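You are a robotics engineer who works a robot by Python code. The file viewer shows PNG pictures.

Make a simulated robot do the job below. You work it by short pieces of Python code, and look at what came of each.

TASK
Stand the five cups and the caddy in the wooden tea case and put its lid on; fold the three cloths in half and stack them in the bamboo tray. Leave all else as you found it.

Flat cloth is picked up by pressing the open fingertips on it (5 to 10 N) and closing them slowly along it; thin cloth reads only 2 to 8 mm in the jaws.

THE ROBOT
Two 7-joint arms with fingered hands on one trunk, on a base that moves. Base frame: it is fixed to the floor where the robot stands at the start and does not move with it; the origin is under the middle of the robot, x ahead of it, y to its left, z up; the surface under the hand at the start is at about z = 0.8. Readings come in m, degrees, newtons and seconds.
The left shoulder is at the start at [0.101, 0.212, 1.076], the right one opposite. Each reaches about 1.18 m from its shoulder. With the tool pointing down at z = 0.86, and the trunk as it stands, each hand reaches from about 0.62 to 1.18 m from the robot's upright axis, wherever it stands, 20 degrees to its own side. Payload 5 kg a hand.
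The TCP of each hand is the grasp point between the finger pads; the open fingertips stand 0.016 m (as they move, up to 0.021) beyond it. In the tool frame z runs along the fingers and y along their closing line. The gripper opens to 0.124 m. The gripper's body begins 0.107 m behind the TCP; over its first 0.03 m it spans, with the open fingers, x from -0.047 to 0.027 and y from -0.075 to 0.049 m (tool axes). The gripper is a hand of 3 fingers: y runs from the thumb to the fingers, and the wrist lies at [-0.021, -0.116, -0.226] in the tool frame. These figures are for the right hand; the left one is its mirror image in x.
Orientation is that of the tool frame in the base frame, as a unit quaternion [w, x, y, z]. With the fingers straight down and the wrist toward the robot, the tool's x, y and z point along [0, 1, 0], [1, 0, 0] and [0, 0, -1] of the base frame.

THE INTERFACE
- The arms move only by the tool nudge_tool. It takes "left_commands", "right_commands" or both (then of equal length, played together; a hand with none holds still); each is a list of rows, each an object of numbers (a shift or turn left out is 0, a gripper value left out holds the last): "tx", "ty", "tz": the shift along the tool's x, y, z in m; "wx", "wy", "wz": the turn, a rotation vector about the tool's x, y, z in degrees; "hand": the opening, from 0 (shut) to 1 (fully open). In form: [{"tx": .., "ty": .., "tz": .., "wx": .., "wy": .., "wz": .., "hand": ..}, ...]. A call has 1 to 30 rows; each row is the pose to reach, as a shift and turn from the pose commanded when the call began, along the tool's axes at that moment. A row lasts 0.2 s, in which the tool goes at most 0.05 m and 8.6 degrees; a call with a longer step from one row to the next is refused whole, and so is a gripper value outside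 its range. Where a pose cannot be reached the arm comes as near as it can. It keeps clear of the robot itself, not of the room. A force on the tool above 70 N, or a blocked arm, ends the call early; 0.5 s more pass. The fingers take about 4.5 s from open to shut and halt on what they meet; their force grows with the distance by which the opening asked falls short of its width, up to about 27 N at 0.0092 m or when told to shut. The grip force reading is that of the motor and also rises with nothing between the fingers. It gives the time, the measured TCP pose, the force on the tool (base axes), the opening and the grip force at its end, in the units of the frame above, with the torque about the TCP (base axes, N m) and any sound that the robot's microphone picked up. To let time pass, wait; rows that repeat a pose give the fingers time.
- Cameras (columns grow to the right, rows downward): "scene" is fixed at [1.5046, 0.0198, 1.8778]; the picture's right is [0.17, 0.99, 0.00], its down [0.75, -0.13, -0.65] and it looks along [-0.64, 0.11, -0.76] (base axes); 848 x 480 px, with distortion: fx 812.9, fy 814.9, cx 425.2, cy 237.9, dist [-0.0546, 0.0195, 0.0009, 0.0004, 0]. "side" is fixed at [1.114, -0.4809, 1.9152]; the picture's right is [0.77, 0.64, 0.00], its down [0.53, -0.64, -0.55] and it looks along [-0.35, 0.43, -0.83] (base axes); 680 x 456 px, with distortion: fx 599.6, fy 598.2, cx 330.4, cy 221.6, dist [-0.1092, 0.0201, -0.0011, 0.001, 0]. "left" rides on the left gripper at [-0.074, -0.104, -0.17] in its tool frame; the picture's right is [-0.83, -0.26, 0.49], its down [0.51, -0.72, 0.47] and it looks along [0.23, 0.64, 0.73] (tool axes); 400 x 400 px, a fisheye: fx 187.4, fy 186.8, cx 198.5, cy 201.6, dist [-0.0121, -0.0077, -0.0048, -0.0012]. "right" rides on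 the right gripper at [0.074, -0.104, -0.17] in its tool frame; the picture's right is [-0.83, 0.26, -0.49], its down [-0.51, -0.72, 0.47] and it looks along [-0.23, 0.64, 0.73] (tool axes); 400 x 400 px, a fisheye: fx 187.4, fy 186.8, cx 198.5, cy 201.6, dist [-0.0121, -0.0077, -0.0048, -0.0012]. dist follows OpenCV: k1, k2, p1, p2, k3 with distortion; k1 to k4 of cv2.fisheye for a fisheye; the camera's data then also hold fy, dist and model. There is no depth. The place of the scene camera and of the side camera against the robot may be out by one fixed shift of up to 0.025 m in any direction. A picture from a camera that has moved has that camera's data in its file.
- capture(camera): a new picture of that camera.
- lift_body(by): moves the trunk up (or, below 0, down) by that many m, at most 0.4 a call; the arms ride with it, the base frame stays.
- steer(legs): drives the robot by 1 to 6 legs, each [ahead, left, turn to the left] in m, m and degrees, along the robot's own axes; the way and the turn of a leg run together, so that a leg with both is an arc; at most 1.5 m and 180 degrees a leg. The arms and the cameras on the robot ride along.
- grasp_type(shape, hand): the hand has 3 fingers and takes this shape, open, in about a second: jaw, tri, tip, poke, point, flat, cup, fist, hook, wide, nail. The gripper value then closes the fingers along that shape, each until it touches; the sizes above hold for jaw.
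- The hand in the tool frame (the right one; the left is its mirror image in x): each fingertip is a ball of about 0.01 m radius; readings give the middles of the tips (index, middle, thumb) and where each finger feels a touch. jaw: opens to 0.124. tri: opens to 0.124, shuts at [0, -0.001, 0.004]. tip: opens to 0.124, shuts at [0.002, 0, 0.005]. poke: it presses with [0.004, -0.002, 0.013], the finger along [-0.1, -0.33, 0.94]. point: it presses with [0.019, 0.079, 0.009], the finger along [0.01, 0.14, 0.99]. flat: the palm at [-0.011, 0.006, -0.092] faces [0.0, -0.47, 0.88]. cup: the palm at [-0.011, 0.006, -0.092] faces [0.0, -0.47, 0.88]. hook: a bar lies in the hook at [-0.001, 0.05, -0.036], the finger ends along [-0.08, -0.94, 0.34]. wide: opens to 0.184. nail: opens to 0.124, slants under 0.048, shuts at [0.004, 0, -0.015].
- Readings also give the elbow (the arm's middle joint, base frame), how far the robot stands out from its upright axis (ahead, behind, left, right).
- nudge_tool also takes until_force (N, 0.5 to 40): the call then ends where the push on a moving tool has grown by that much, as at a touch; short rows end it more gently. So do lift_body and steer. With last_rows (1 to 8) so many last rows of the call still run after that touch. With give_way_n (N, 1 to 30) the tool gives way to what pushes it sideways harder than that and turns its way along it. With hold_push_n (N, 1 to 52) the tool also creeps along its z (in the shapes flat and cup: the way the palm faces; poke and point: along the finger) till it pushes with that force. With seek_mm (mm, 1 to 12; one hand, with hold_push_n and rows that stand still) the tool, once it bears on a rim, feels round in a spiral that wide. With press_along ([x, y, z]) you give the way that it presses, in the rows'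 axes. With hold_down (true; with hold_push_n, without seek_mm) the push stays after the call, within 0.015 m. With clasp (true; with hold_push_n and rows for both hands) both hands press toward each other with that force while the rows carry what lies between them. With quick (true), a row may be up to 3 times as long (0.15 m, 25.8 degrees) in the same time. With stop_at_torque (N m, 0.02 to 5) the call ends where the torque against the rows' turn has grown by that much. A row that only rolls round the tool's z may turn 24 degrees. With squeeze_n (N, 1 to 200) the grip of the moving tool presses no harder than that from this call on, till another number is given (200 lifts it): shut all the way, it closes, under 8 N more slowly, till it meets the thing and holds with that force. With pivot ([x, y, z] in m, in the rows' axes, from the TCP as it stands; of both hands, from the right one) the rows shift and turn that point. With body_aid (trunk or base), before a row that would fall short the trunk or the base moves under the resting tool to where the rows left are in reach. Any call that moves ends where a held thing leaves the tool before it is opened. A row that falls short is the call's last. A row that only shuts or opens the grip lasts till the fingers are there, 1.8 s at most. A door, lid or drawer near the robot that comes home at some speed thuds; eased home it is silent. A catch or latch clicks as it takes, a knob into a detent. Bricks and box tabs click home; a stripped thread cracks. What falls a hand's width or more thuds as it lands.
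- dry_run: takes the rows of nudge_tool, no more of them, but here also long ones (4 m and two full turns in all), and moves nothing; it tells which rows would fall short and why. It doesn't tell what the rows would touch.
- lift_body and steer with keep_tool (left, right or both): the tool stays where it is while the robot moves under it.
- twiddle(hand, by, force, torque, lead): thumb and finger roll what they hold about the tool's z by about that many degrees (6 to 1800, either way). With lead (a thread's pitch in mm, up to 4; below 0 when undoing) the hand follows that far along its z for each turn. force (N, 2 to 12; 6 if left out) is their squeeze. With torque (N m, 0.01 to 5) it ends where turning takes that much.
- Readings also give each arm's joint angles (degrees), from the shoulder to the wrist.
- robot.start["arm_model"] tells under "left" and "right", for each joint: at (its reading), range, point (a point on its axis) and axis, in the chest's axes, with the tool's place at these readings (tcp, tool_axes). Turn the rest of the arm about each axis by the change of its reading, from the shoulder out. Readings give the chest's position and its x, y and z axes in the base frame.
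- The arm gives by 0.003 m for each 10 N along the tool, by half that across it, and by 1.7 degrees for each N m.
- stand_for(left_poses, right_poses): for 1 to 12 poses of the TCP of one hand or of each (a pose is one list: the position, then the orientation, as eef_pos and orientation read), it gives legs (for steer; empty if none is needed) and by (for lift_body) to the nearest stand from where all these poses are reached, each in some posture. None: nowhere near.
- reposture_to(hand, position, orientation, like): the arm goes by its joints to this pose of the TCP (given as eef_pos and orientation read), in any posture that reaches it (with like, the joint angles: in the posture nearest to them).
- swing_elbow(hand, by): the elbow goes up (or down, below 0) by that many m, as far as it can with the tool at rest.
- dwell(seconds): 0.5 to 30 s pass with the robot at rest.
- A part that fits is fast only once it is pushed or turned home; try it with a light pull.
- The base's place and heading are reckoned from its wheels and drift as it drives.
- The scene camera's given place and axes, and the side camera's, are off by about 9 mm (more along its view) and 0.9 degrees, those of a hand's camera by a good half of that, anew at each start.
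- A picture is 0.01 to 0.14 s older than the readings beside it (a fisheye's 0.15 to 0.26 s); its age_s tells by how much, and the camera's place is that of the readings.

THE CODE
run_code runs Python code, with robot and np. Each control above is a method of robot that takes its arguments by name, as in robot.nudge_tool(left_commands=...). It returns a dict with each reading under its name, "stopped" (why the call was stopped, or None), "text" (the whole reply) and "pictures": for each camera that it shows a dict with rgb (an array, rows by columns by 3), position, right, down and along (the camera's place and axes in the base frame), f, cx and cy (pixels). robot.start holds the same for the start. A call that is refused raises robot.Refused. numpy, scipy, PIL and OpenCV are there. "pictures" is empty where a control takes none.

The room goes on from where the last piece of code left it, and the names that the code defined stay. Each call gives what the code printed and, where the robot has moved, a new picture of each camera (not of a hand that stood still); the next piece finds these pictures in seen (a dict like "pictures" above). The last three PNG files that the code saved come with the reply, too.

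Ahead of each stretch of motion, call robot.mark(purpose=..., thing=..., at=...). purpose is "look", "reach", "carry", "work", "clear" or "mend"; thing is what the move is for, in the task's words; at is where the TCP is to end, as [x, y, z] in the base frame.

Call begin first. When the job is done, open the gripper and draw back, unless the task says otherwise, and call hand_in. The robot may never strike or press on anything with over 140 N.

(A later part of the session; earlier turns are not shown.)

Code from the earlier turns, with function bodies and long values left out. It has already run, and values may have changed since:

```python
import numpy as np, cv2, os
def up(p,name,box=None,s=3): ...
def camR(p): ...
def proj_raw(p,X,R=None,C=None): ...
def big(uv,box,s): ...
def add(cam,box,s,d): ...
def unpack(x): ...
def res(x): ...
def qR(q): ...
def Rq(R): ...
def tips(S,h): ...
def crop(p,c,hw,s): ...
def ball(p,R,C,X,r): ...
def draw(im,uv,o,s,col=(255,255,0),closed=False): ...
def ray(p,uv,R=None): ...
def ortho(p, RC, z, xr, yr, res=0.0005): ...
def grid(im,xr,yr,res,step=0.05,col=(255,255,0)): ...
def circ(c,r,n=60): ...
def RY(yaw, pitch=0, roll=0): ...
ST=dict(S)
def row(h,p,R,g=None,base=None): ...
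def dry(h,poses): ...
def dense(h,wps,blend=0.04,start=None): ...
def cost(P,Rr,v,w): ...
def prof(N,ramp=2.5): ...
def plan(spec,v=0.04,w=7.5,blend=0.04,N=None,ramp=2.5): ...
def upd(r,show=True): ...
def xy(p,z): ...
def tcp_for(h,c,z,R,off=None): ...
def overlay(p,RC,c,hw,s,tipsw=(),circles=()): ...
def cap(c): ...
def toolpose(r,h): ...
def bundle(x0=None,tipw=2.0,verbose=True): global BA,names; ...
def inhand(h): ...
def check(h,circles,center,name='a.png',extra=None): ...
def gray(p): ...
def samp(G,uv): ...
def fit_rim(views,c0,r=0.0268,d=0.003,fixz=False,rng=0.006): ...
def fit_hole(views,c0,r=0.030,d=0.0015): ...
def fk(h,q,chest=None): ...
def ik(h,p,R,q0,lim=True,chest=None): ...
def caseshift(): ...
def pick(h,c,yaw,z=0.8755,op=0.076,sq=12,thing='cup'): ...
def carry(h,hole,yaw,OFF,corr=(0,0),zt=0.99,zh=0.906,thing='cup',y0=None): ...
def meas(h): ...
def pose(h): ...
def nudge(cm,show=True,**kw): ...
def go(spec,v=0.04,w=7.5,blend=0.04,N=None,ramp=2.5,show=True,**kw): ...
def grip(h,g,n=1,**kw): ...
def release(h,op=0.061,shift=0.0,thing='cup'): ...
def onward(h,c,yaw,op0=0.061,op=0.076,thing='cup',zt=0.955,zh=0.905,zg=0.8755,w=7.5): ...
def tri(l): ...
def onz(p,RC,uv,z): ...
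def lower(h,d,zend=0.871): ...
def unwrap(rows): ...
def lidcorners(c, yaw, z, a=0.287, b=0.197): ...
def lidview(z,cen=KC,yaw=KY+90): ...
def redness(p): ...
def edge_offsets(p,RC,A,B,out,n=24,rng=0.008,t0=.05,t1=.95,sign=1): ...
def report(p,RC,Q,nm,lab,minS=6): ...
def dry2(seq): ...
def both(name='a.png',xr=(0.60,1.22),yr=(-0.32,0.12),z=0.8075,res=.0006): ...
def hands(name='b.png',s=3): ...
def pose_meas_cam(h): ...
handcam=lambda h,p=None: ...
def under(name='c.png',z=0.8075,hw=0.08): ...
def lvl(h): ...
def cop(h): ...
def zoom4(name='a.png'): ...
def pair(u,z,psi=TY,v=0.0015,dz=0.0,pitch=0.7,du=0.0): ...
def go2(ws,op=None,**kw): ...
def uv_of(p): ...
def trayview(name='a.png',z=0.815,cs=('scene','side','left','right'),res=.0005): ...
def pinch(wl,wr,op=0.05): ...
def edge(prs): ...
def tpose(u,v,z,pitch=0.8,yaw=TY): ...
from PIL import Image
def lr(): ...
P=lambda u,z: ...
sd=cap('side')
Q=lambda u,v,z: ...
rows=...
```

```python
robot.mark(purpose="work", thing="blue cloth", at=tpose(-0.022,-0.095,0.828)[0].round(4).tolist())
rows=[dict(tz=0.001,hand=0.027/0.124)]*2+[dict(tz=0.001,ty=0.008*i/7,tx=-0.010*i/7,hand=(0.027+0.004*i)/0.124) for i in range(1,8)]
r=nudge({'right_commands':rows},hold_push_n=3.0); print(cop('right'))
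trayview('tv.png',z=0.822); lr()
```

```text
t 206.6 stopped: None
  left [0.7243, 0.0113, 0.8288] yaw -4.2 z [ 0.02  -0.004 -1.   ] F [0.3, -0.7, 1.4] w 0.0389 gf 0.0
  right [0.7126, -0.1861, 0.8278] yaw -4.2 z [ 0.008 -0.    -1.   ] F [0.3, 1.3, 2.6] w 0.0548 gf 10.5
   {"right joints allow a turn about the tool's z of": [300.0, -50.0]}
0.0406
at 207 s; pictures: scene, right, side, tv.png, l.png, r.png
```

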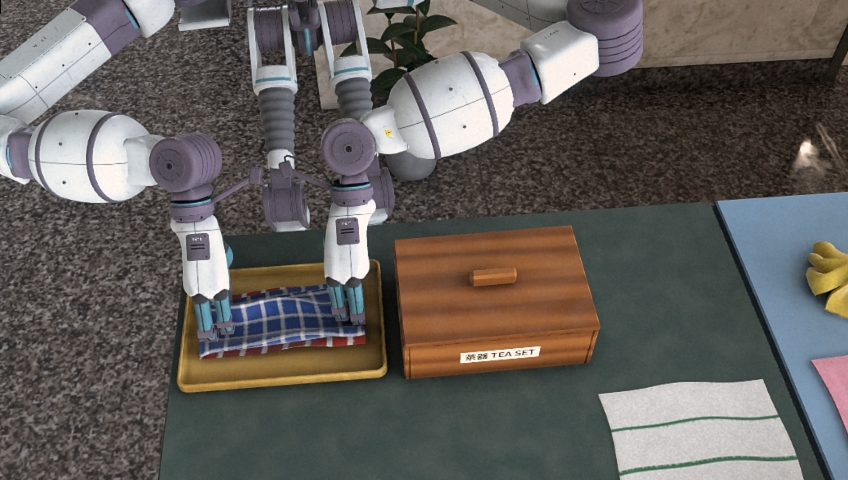

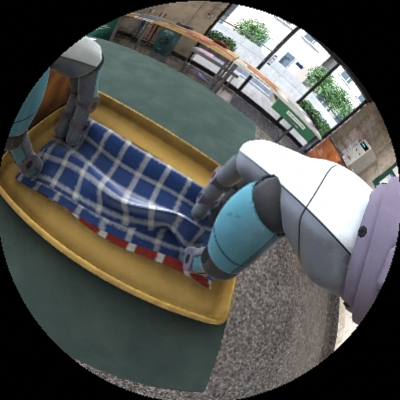

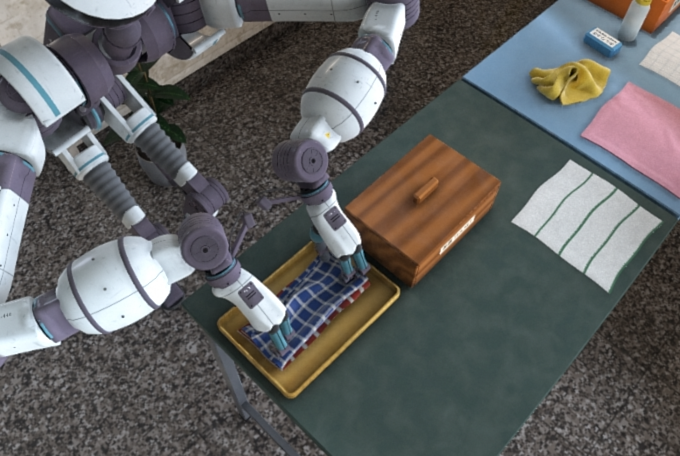

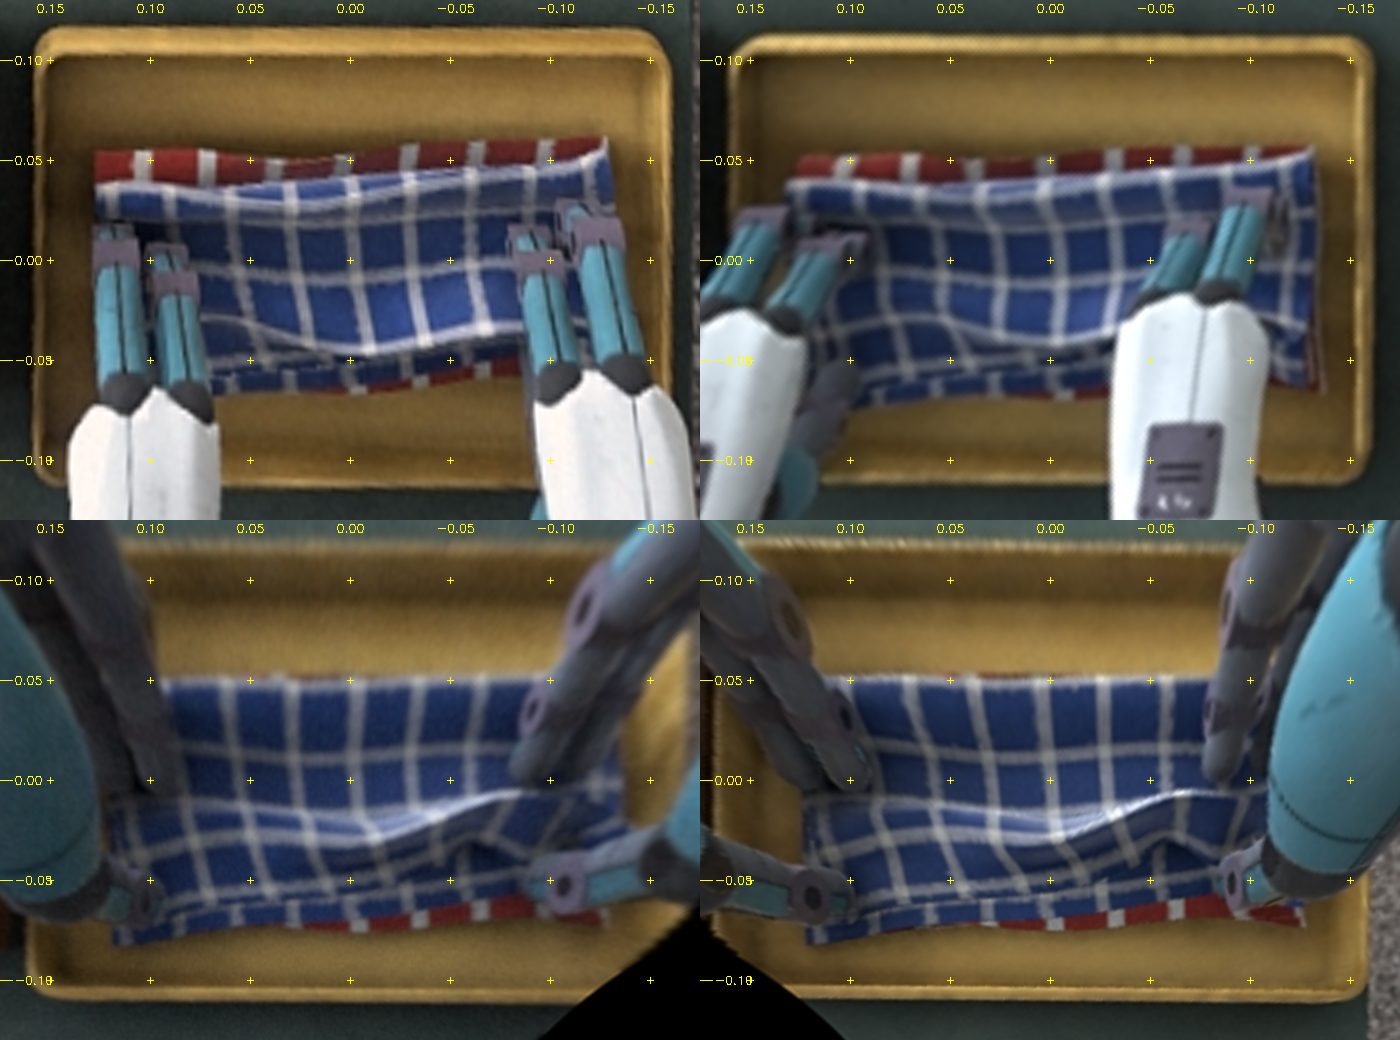

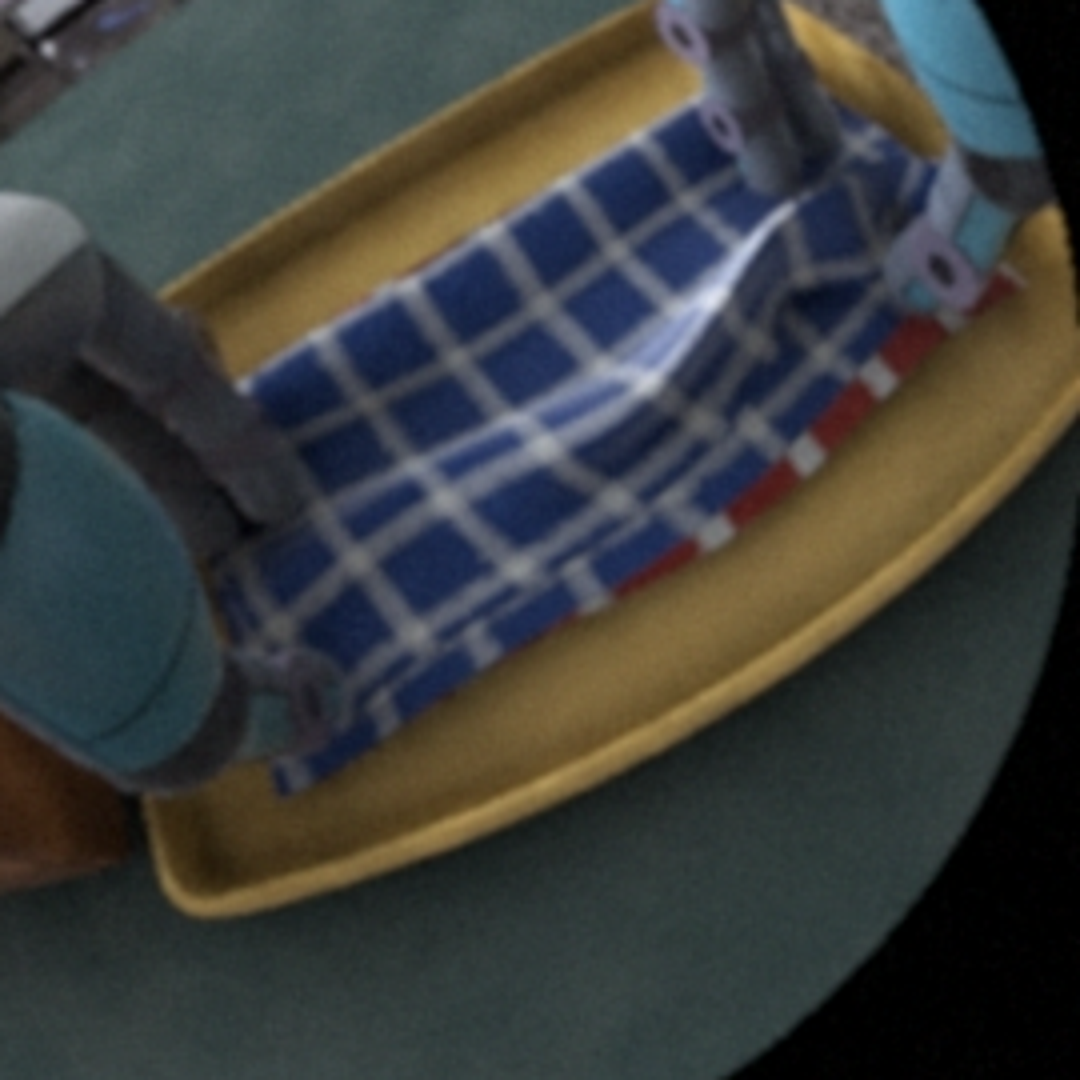

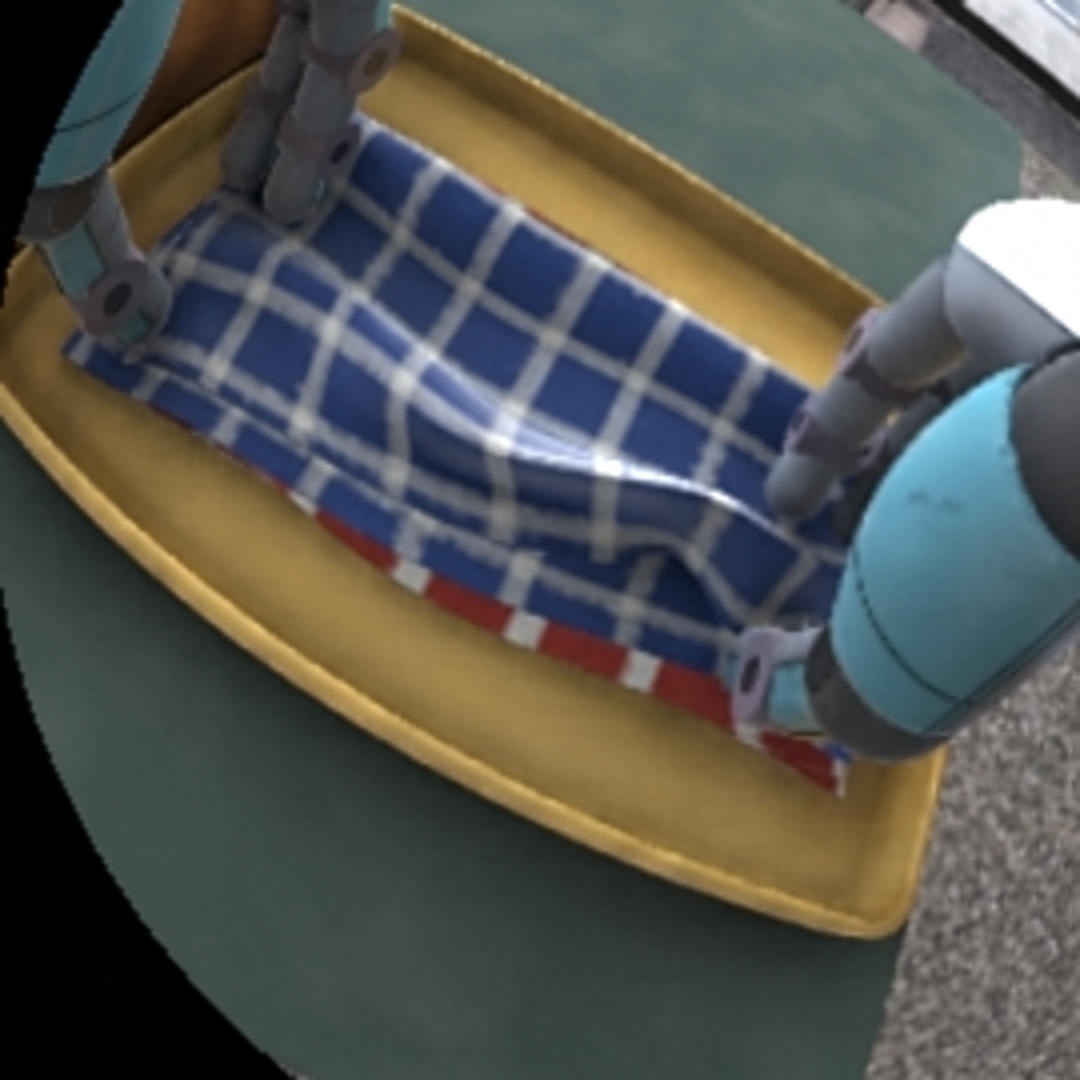

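```python
sd=cap('side'); sc=cap('scene')
up(sd,'a.png',box=(215,245,385,400),s=7)
up(sc,'b.png',box=(170,250,400,400),s=5)
zoom4('z4.png')
```

```text
at 207 s; pictures: a.png, b.png, z4.png
```

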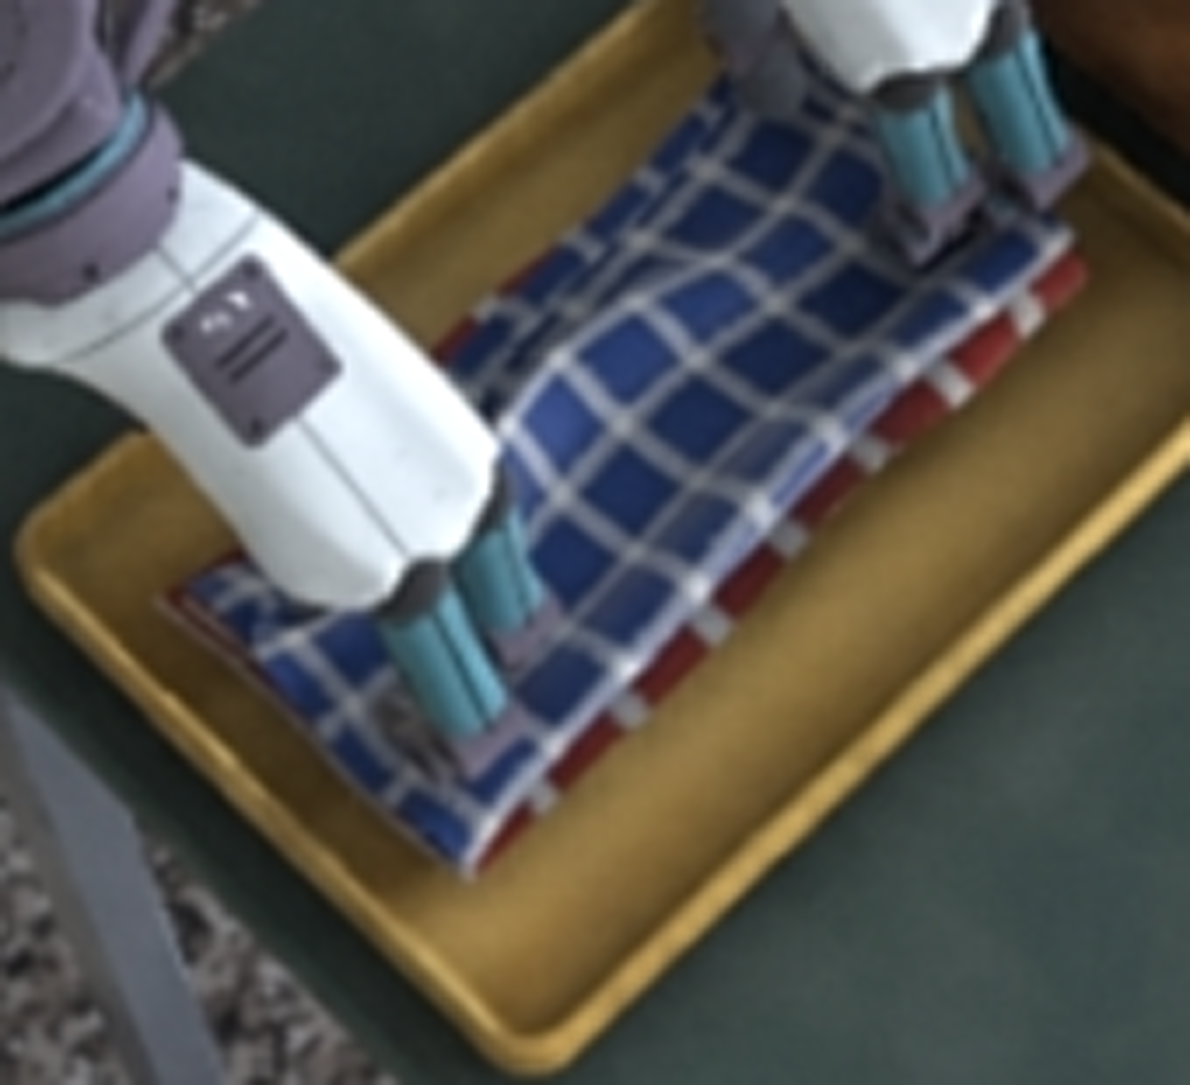

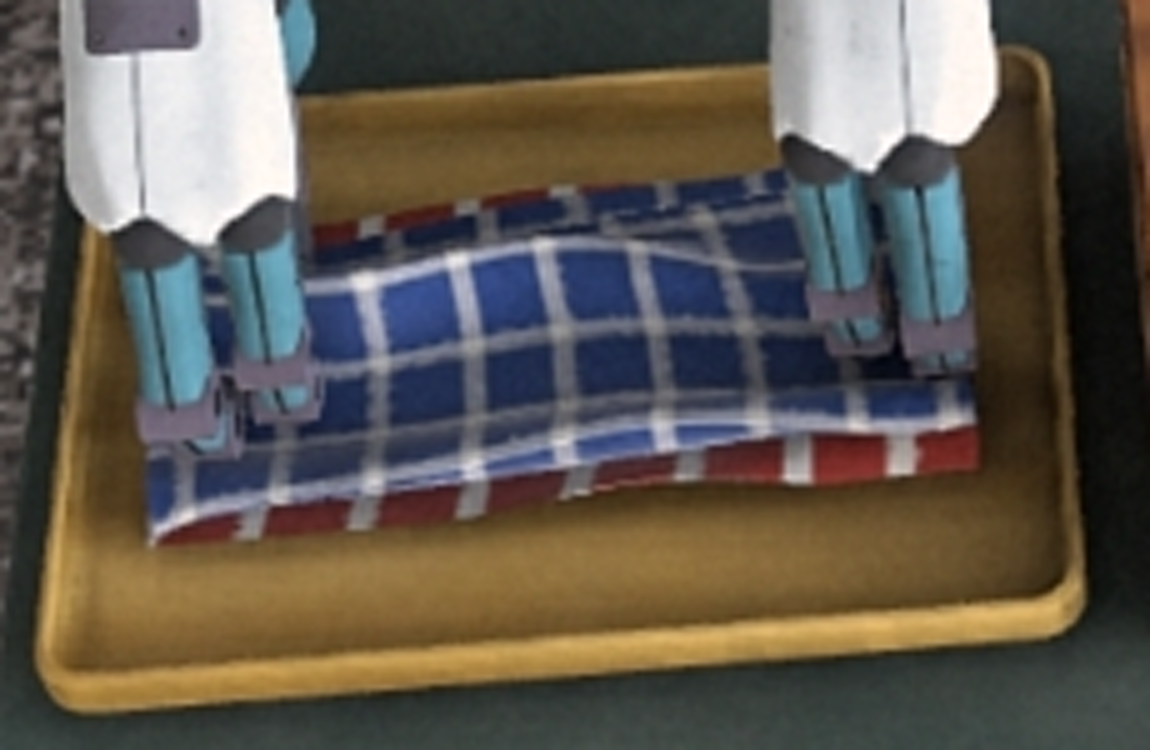

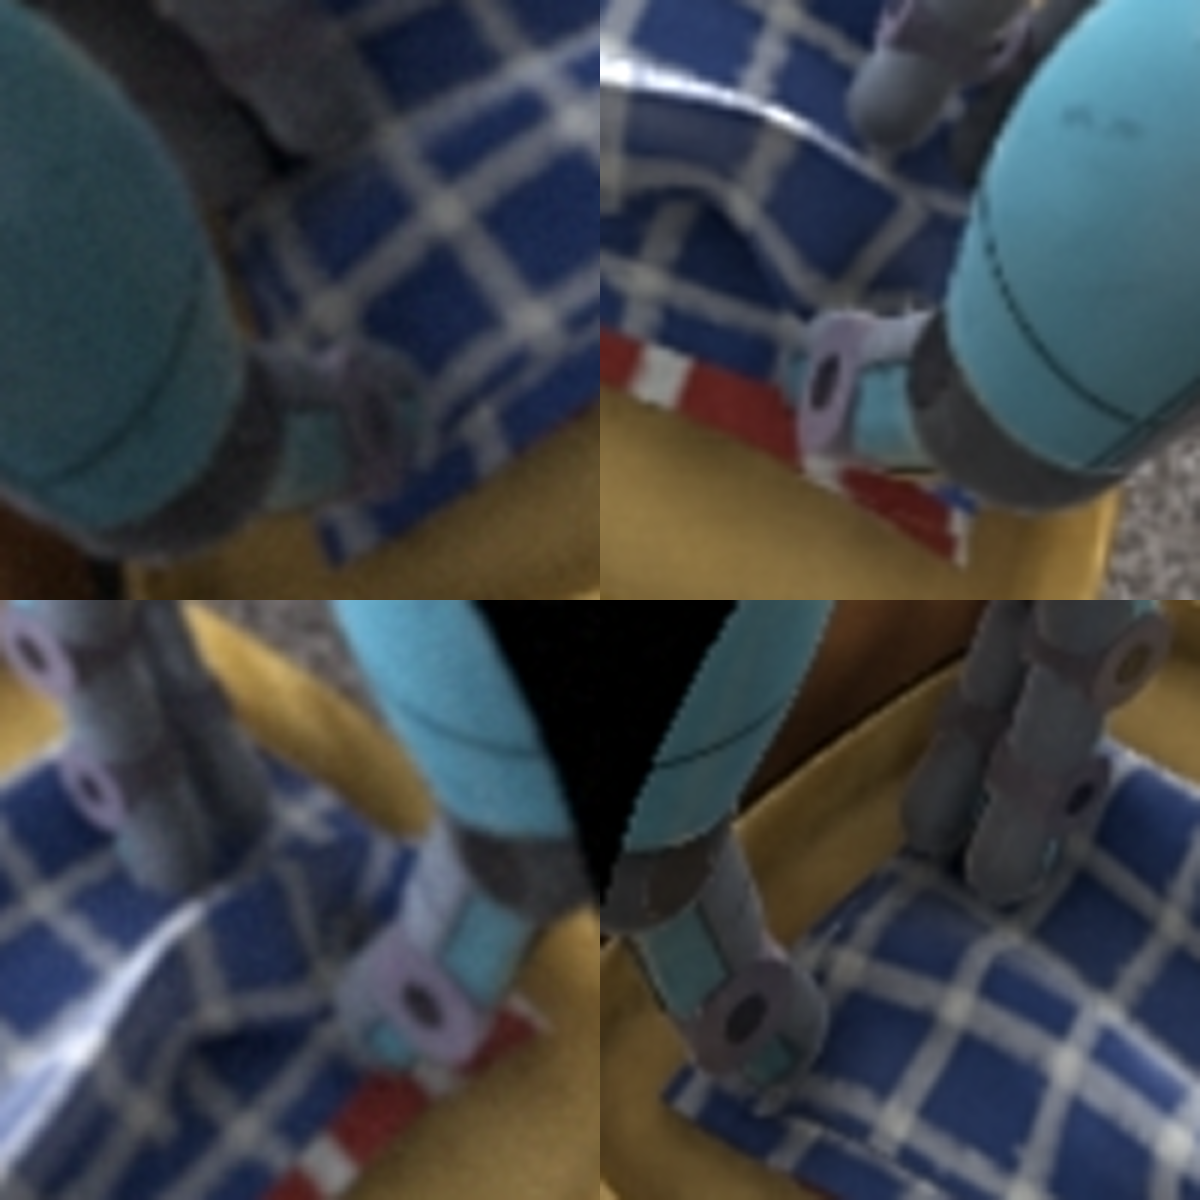

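```python
pl,Rl=meas('left'); pr,Rr=meas('right')
robot.mark(purpose="clear", thing="blue cloth", at=(pr+[0,0,0.05]).round(4).tolist())
r=go({'left':([(pl+[0,0,0.05],Rl)],None),'right':([(pr+[0,0,0.05],Rr)],None)},v=0.015,ramp=1.5)
if r['stopped']:
    r=go({'left':([(pl+[0,0,0.05],Rl)],None),'right':([(pr+[0,0,0.05],Rr)],None)},v=0.015,ramp=1.5)
trayview('tv.png',z=0.822)
pl=cap('left'); pr=cap('right')
Image.fromarray(pl['rgb']).crop((150,110,370,330)).resize((1100,1100),Image.BICUBIC).save('l.png')
Image.fromarray(pr['rgb']).crop((30,110,250,330)).resize((1100,1100),Image.BICUBIC).save('r.png')
```

```text
t 208.8 stopped: None
  left [0.7247, 0.0116, 0.8786] yaw -4.3 z [ 0.02  -0.004 -1.   ] F [0.2, 0.0, -0.1] w 0.0389 gf 0.1
  right [0.7133, -0.1868, 0.8771] yaw -4.3 z [ 0.006 -0.    -1.   ] F [-0.2, 0.0, 0.3] w 0.0545 gf 0.2
   {"left joints allow a turn about the tool's z of": [230.0, -100.0], "right joints allow a turn about the tool's z of": [300.0, -50.0]}
at 209 s; pictures: scene, right, left, side, tv.png, l.png, r.png
```

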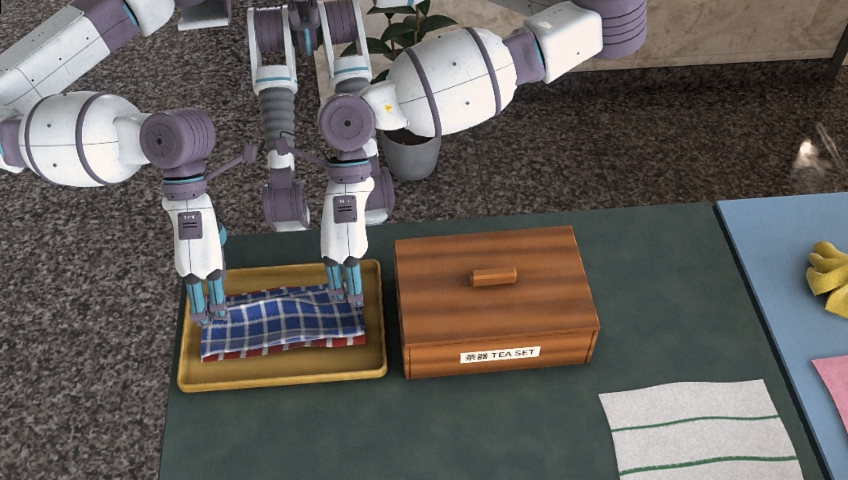

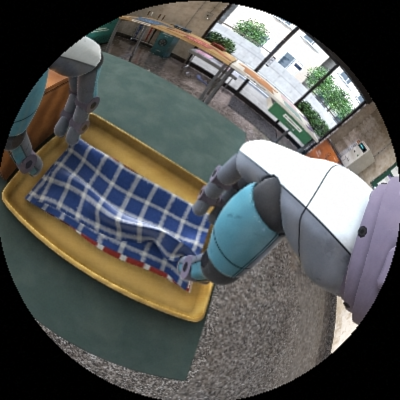

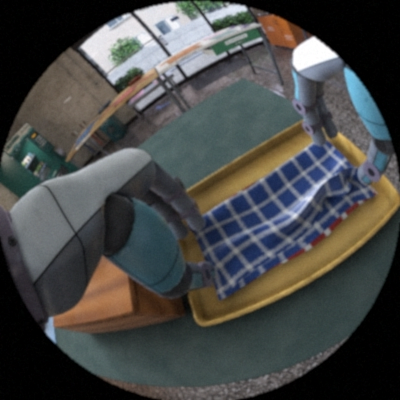

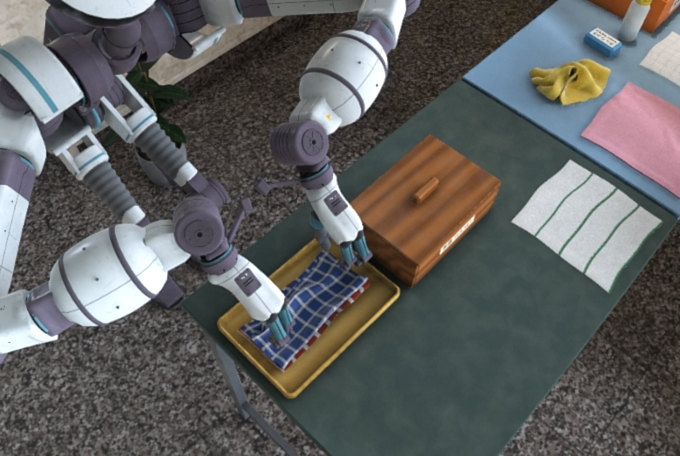

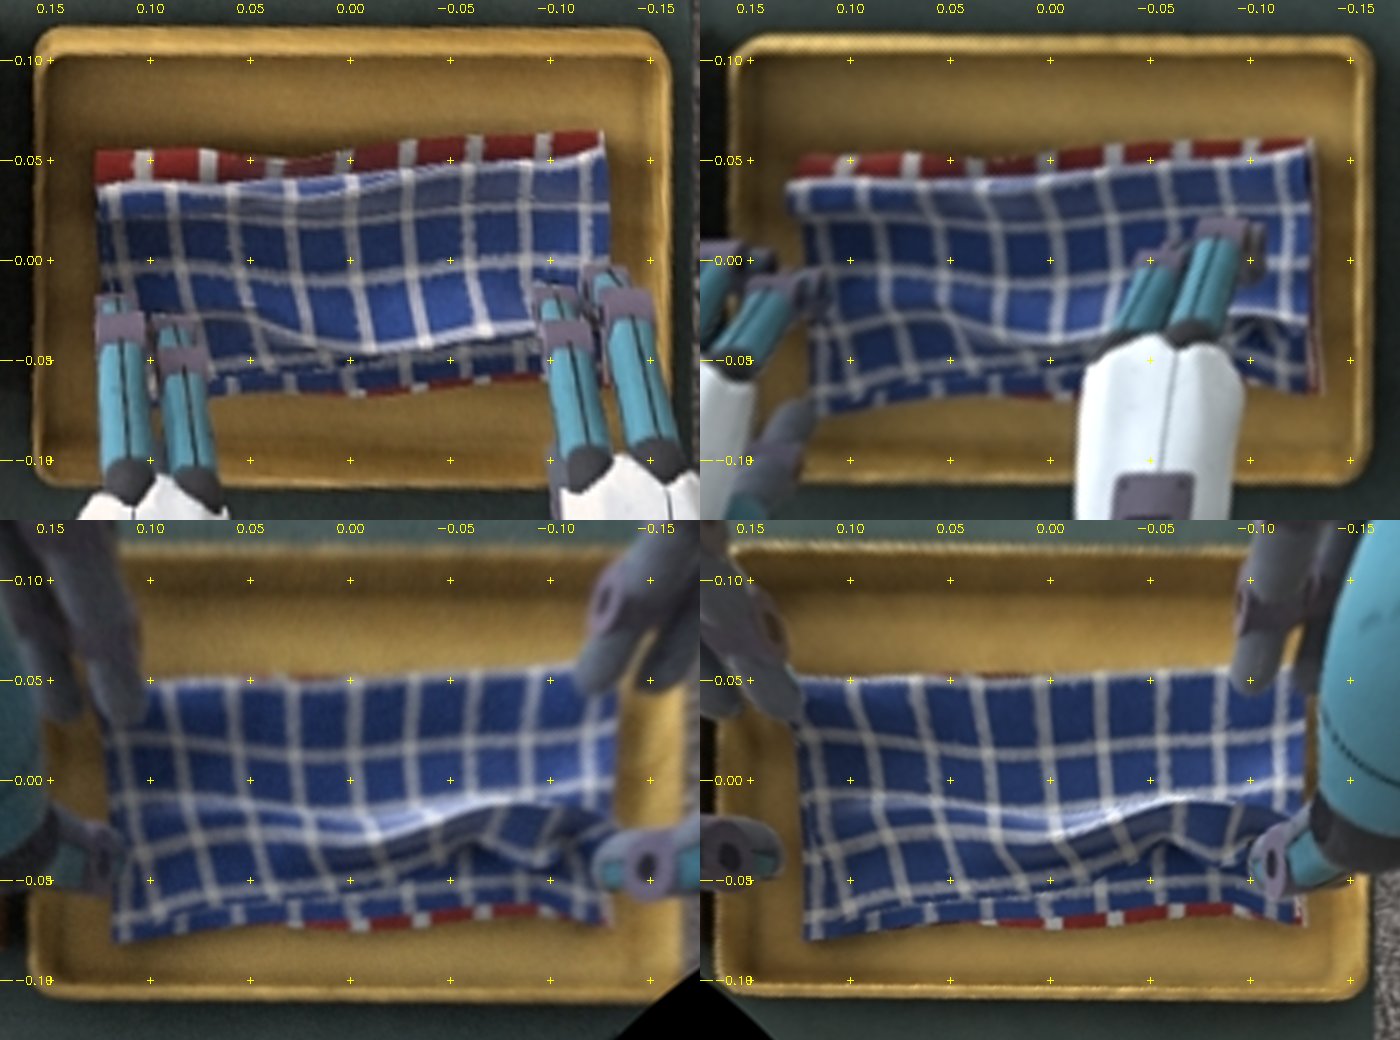

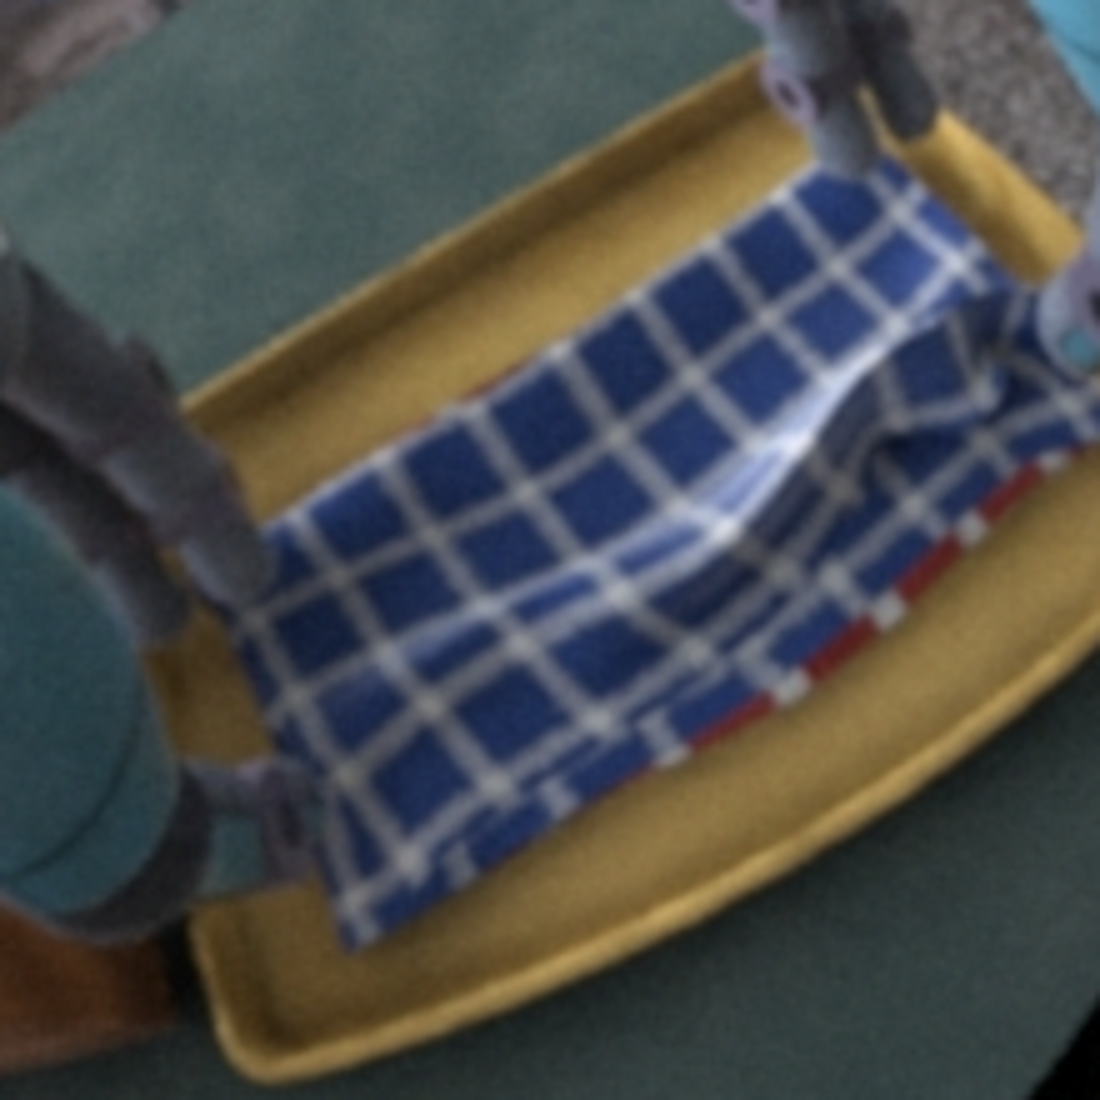

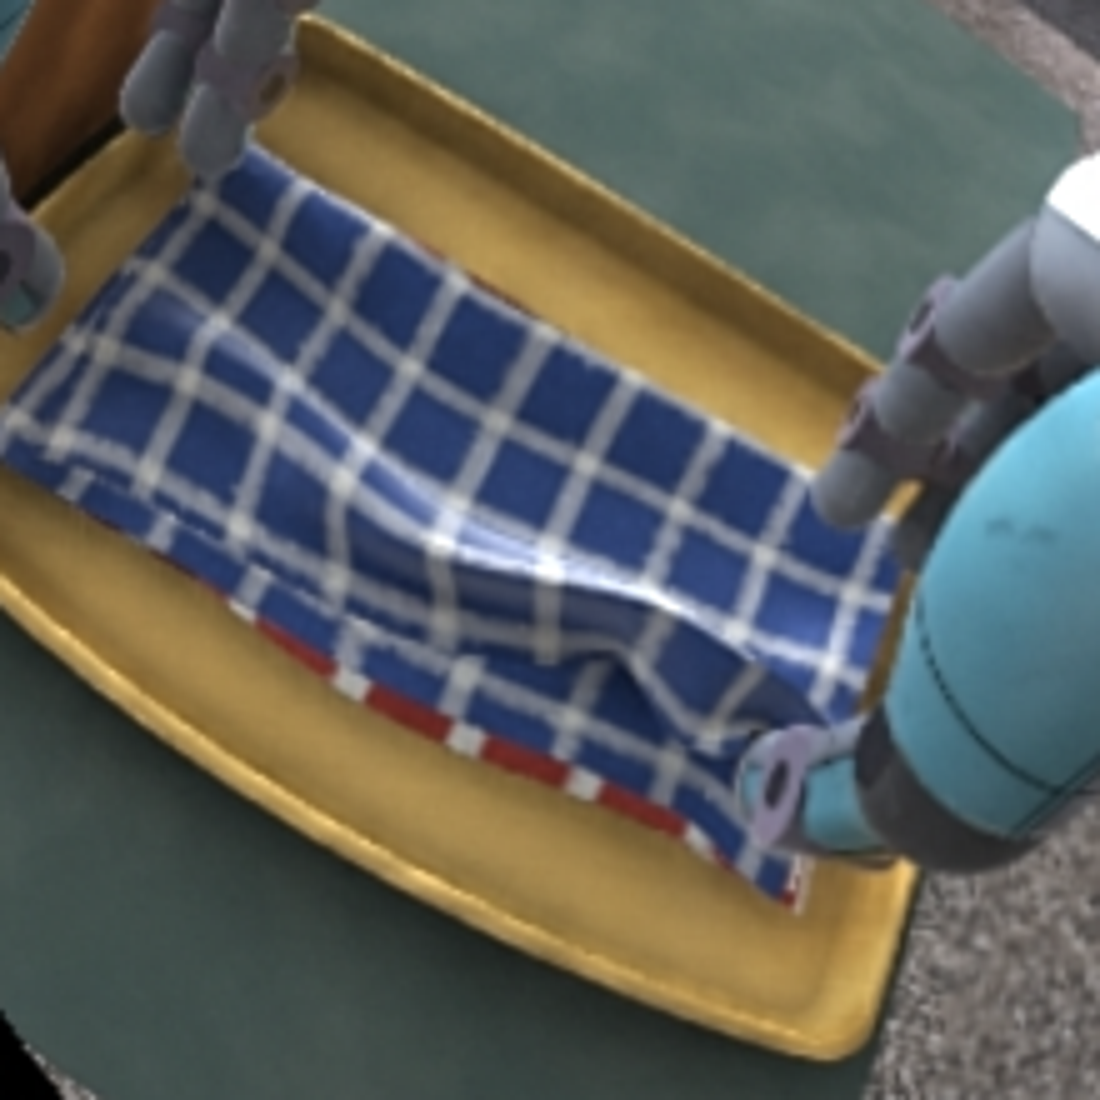

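```python
def avg(c,n=6):
    ps=[cap(c) for _ in range(n)]; p=dict(ps[0]); p['rgb']=np.mean([q['rgb'].astype(float) for q in ps],0).round().astype(np.uint8); return p
def bright(im,g=1.6): return np.clip(255*(im/255.)**(1/g),0,255).astype(np.uint8)
sd=avg('side'); pl=avg('left'); pr=avg('right'); sc=avg('scene')
def cz(p,box,s): return cv2.resize(bright(p['rgb'][box[1]:box[3],box[0]:box[2]]),None,fx=s,fy=s,interpolation=cv2.INTER_CUBIC)
a=cz(sd,(230,305,290,365),10); b=cz(pl,(315,145,385,215),600/70); c=cz(pr,(145,225,215,295),600/70); d=cz(sc,(190,290,250,350),10)
Image.fromarray(np.vstack([np.hstack([a,b[:600,:600]]),np.hstack([c[:600,:600],d])])).save('a.png')
```

```text
at 209 s; pictures: a.png
```

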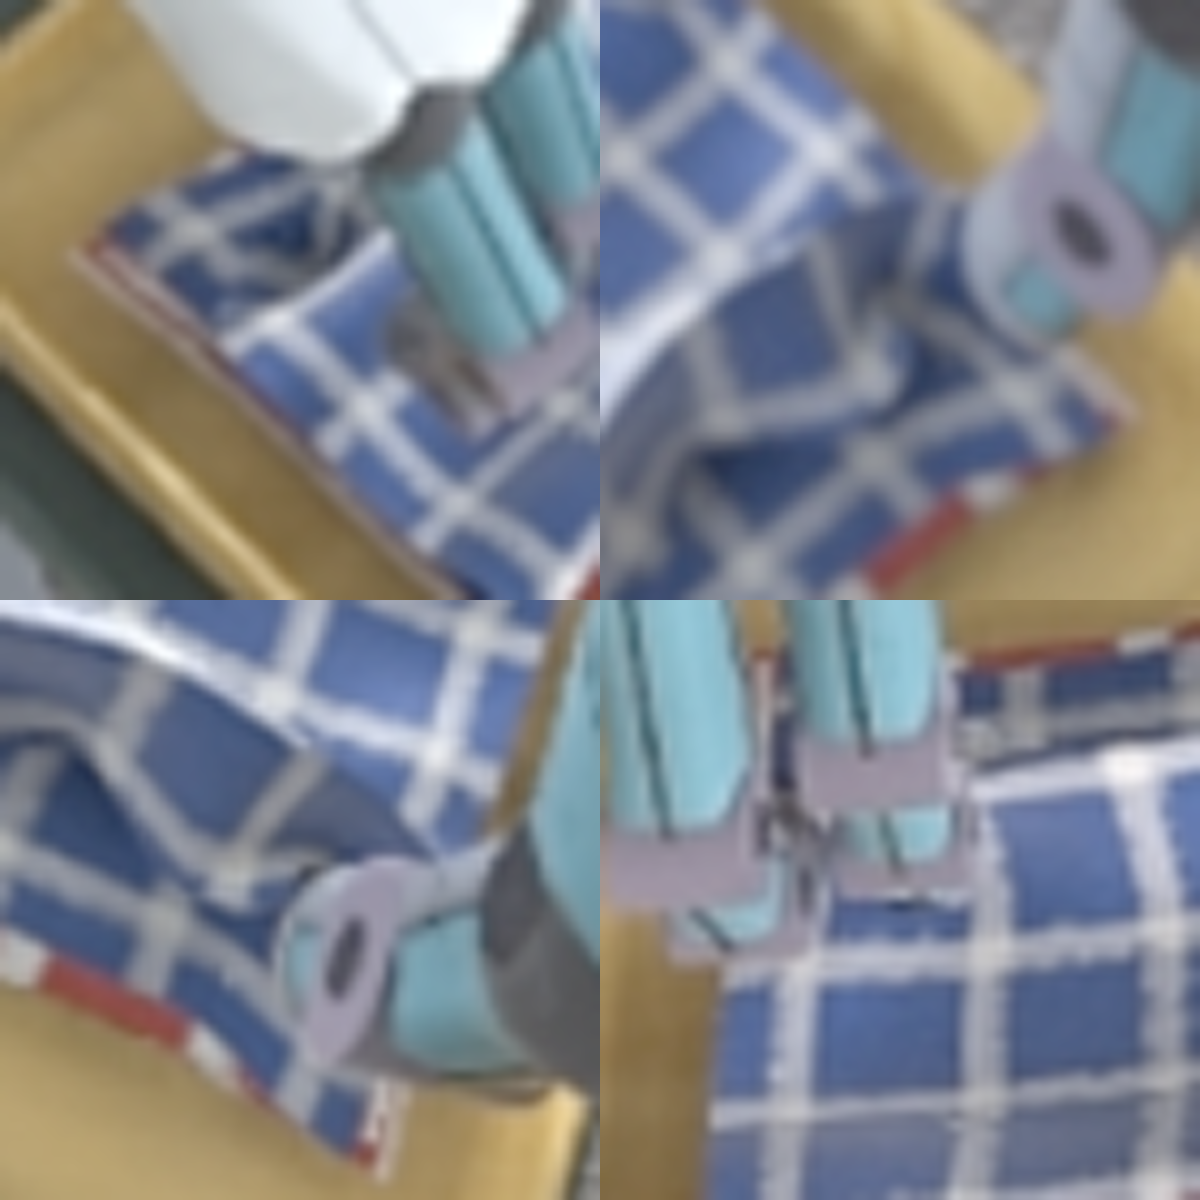

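```python
L=handcam('left'); Rr_=handcam('right')
fl=lambda x,y:np.array([150+x/5-.4,110+y/5-.4]); fr=lambda x,y:np.array([30+x/5-.4,110+y/5-.4])
pts={'7a':((432,703),(190,378)),'7b':((520,645),(268,432)),'7c':((617,592),(345,480)),'7d':((725,530),(445,540)),'7e':((798,443),(548,572)),'7f':((835,385),(652,605)),'7g':((897,330),(737,632)),'7h':((957,265),(832,672)),
 '8a':((497,790),(152,478)),'8b':((600,722),(238,532)),'8c':((695,655),(335,585)),'8d':((785,575),(445,630)),'8e':((843,487),(548,640)),'8f':((903,418),(632,655)),'8g':((987,393),(708,738)),
 'b1':((838,578),(462,675)),'b2':((910,505),(572,725)),'b3':((985,440),(670,768))}
for k,(a,b) in pts.items():
    X,e=tri([(L[0],L[1],fl(*a)),(Rr_[0],Rr_[1],fr(*b))]); print(k,np.round(uv_of(X),4),X[2].round(4),e)
```

```text
7a [-0.0371  0.0712] 0.8427 [array([-0.2, -0.5]), array([-0.3,  0.5])]
7b [-0.0337  0.0472] 0.8377 [array([0.1, 0.2]), array([ 0.1, -0.2])]
7c [-0.0376  0.0214] 0.8466 [array([-0.1, -0.2]), array([-0.1,  0.2])]
7d [-0.0393 -0.0066] 0.8501 [array([-0.4, -0.7]), array([-0.4,  0.7])]
7e [-0.0351 -0.0306] 0.8566 [array([-0., -0.]), array([-0.,  0.])]
7f [-0.0125 -0.06  ] 0.8244 [array([0.1, 0.2]), array([ 0.1, -0.2])]
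7g [-0.0124 -0.0823] 0.8322 [array([-0.2, -0.4]), array([-0.3,  0.4])]
7h [-0.009  -0.1112] 0.8334 [array([0.2, 0.2]), array([ 0.1, -0.3])]
8a [-0.0601  0.0673] 0.8311 [array([-0.3, -0.6]), array([-0.4,  0.5])]
8b [-0.0593  0.0387] 0.8359 [array([-0.1, -0.1]), array([-0.1,  0.1])]
8c [-0.0559  0.0122] 0.8328 [array([-0. , -0.1]), array([-0.1,  0.1])]
8d [-0.051 -0.016] 0.8327 [array([-0. , -0.1]), array([-0. ,  0.1])]
8e [-0.043  -0.0385] 0.8397 [array([-0.1, -0.3]), array([-0.2,  0.3])]
8f [-0.0431 -0.0557] 0.855 [array([-0.4, -0.8]), array([-0.5,  0.7])]
8g [-0.0489 -0.081 ] 0.8481 [array([-0.1, -0.1]), array([-0.1,  0.1])]
b1 [-0.0609 -0.0246] 0.8395 [array([-0.1, -0.2]), array([-0.1,  0.2])]
b2 [-0.0542 -0.0536] 0.829 [array([0.3, 0.5]), array([ 0.3, -0.6])]
b3 [-0.0547 -0.0785] 0.8355 [array([0.3, 0.5]), array([ 0.3, -0.5])]
at 209 s; pictures: none, as the robot has not moved
```

```python
tg=tpose(-0.023,-0.052,0.8375,pitch=0.5)
robot.mark(purpose="mend", thing="blue cloth", at=tg[0].round(4).tolist())
r=go({'left':([tpose(-0.025,0.125,0.915,pitch=0.5)],None),'right':([tpose(-0.023,-0.052,0.868,pitch=0.5),tg],0.04)},v=0.014,ramp=1.5,blend=0.015)
print(ST['right_force'])
r=nudge({'right_commands':[dict(hand=0.0)]})
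if ST['right_grasp_force']<5: r=nudge({'right_commands':[dict(hand=0.0)]*2})
robot.mark(purpose="mend", thing="blue cloth", at=tpose(-0.03,-0.055,0.875)[0].round(4).tolist())
r=go({'right':([tpose(-0.030,-0.055,0.875,pitch=0.5)],None)},v=0.012,ramp=1.5)
def lr():
    pl=cap('left'); pr=cap('right')
    Image.fromarray(bright(pl['rgb'],1.3)).crop((170,110,390,330)).resize((1100,1100),Image.BICUBIC).save('l.png')
    Image.fromarray(pr['rgb']).crop((30,110,270,350)).resize((1080,1080),Image.BICUBIC).save('r.png')
trayview('tv.png',z=0.822); lr()
```

```text
t 210.7 stopped: None
  left [0.7266, 0.0328, 0.915] yaw -4.2 z [ 0.01  -0.002 -1.   ] F [0.3, -0.1, 0.0] w 0.0389 gf 0.0
  right [0.7159, -0.1434, 0.8369] yaw -4.3 z [ 0.006 -0.    -1.   ] F [-0.2, 0.2, 0.5] w 0.0389 gf 0.0
   {"left joints allow a turn about the tool's z of": [230.0, -130.0], "right joints allow a turn about the tool's z of": [40.0, -50.0]}
[-0.2, 0.2, 0.5]
t 213.0 stopped: None
  left [0.7268, 0.0334, 0.9151] yaw -4.2 z [ 0.01  -0.002 -1.   ] F [0.2, 0.0, 0.2] w 0.0389 gf 0.0
  right [0.7159, -0.1432, 0.837] yaw -4.3 z [ 0.006 -0.    -1.   ] F [-0.2, 0.1, 0.8] w 0.0 gf 27.3
   {'left_mean force': [0.21, -0.02, 0.08], 'right_mean force': [-0.26, 0.05, 0.56], "right joints allow a turn about the tool's z of": [40.0, -50.0]}
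t 214.7 stopped: None
  left [0.7268, 0.0334, 0.9151] yaw -4.2 z [ 0.01  -0.002 -1.   ] F [0.1, 0.0, 0.1] w 0.0389 gf 0.1
  right [0.7087, -0.1457, 0.8747] yaw -4.3 z [ 0.006 -0.    -1.   ] F [-0.1, 0.1, 0.5] w 0.0 gf 27.0
   {"right joints allow a turn about the tool's z of": [30.0, -50.0]}
at 215 s; pictures: scene, right, left, side, tv.png, l.png, r.png
```

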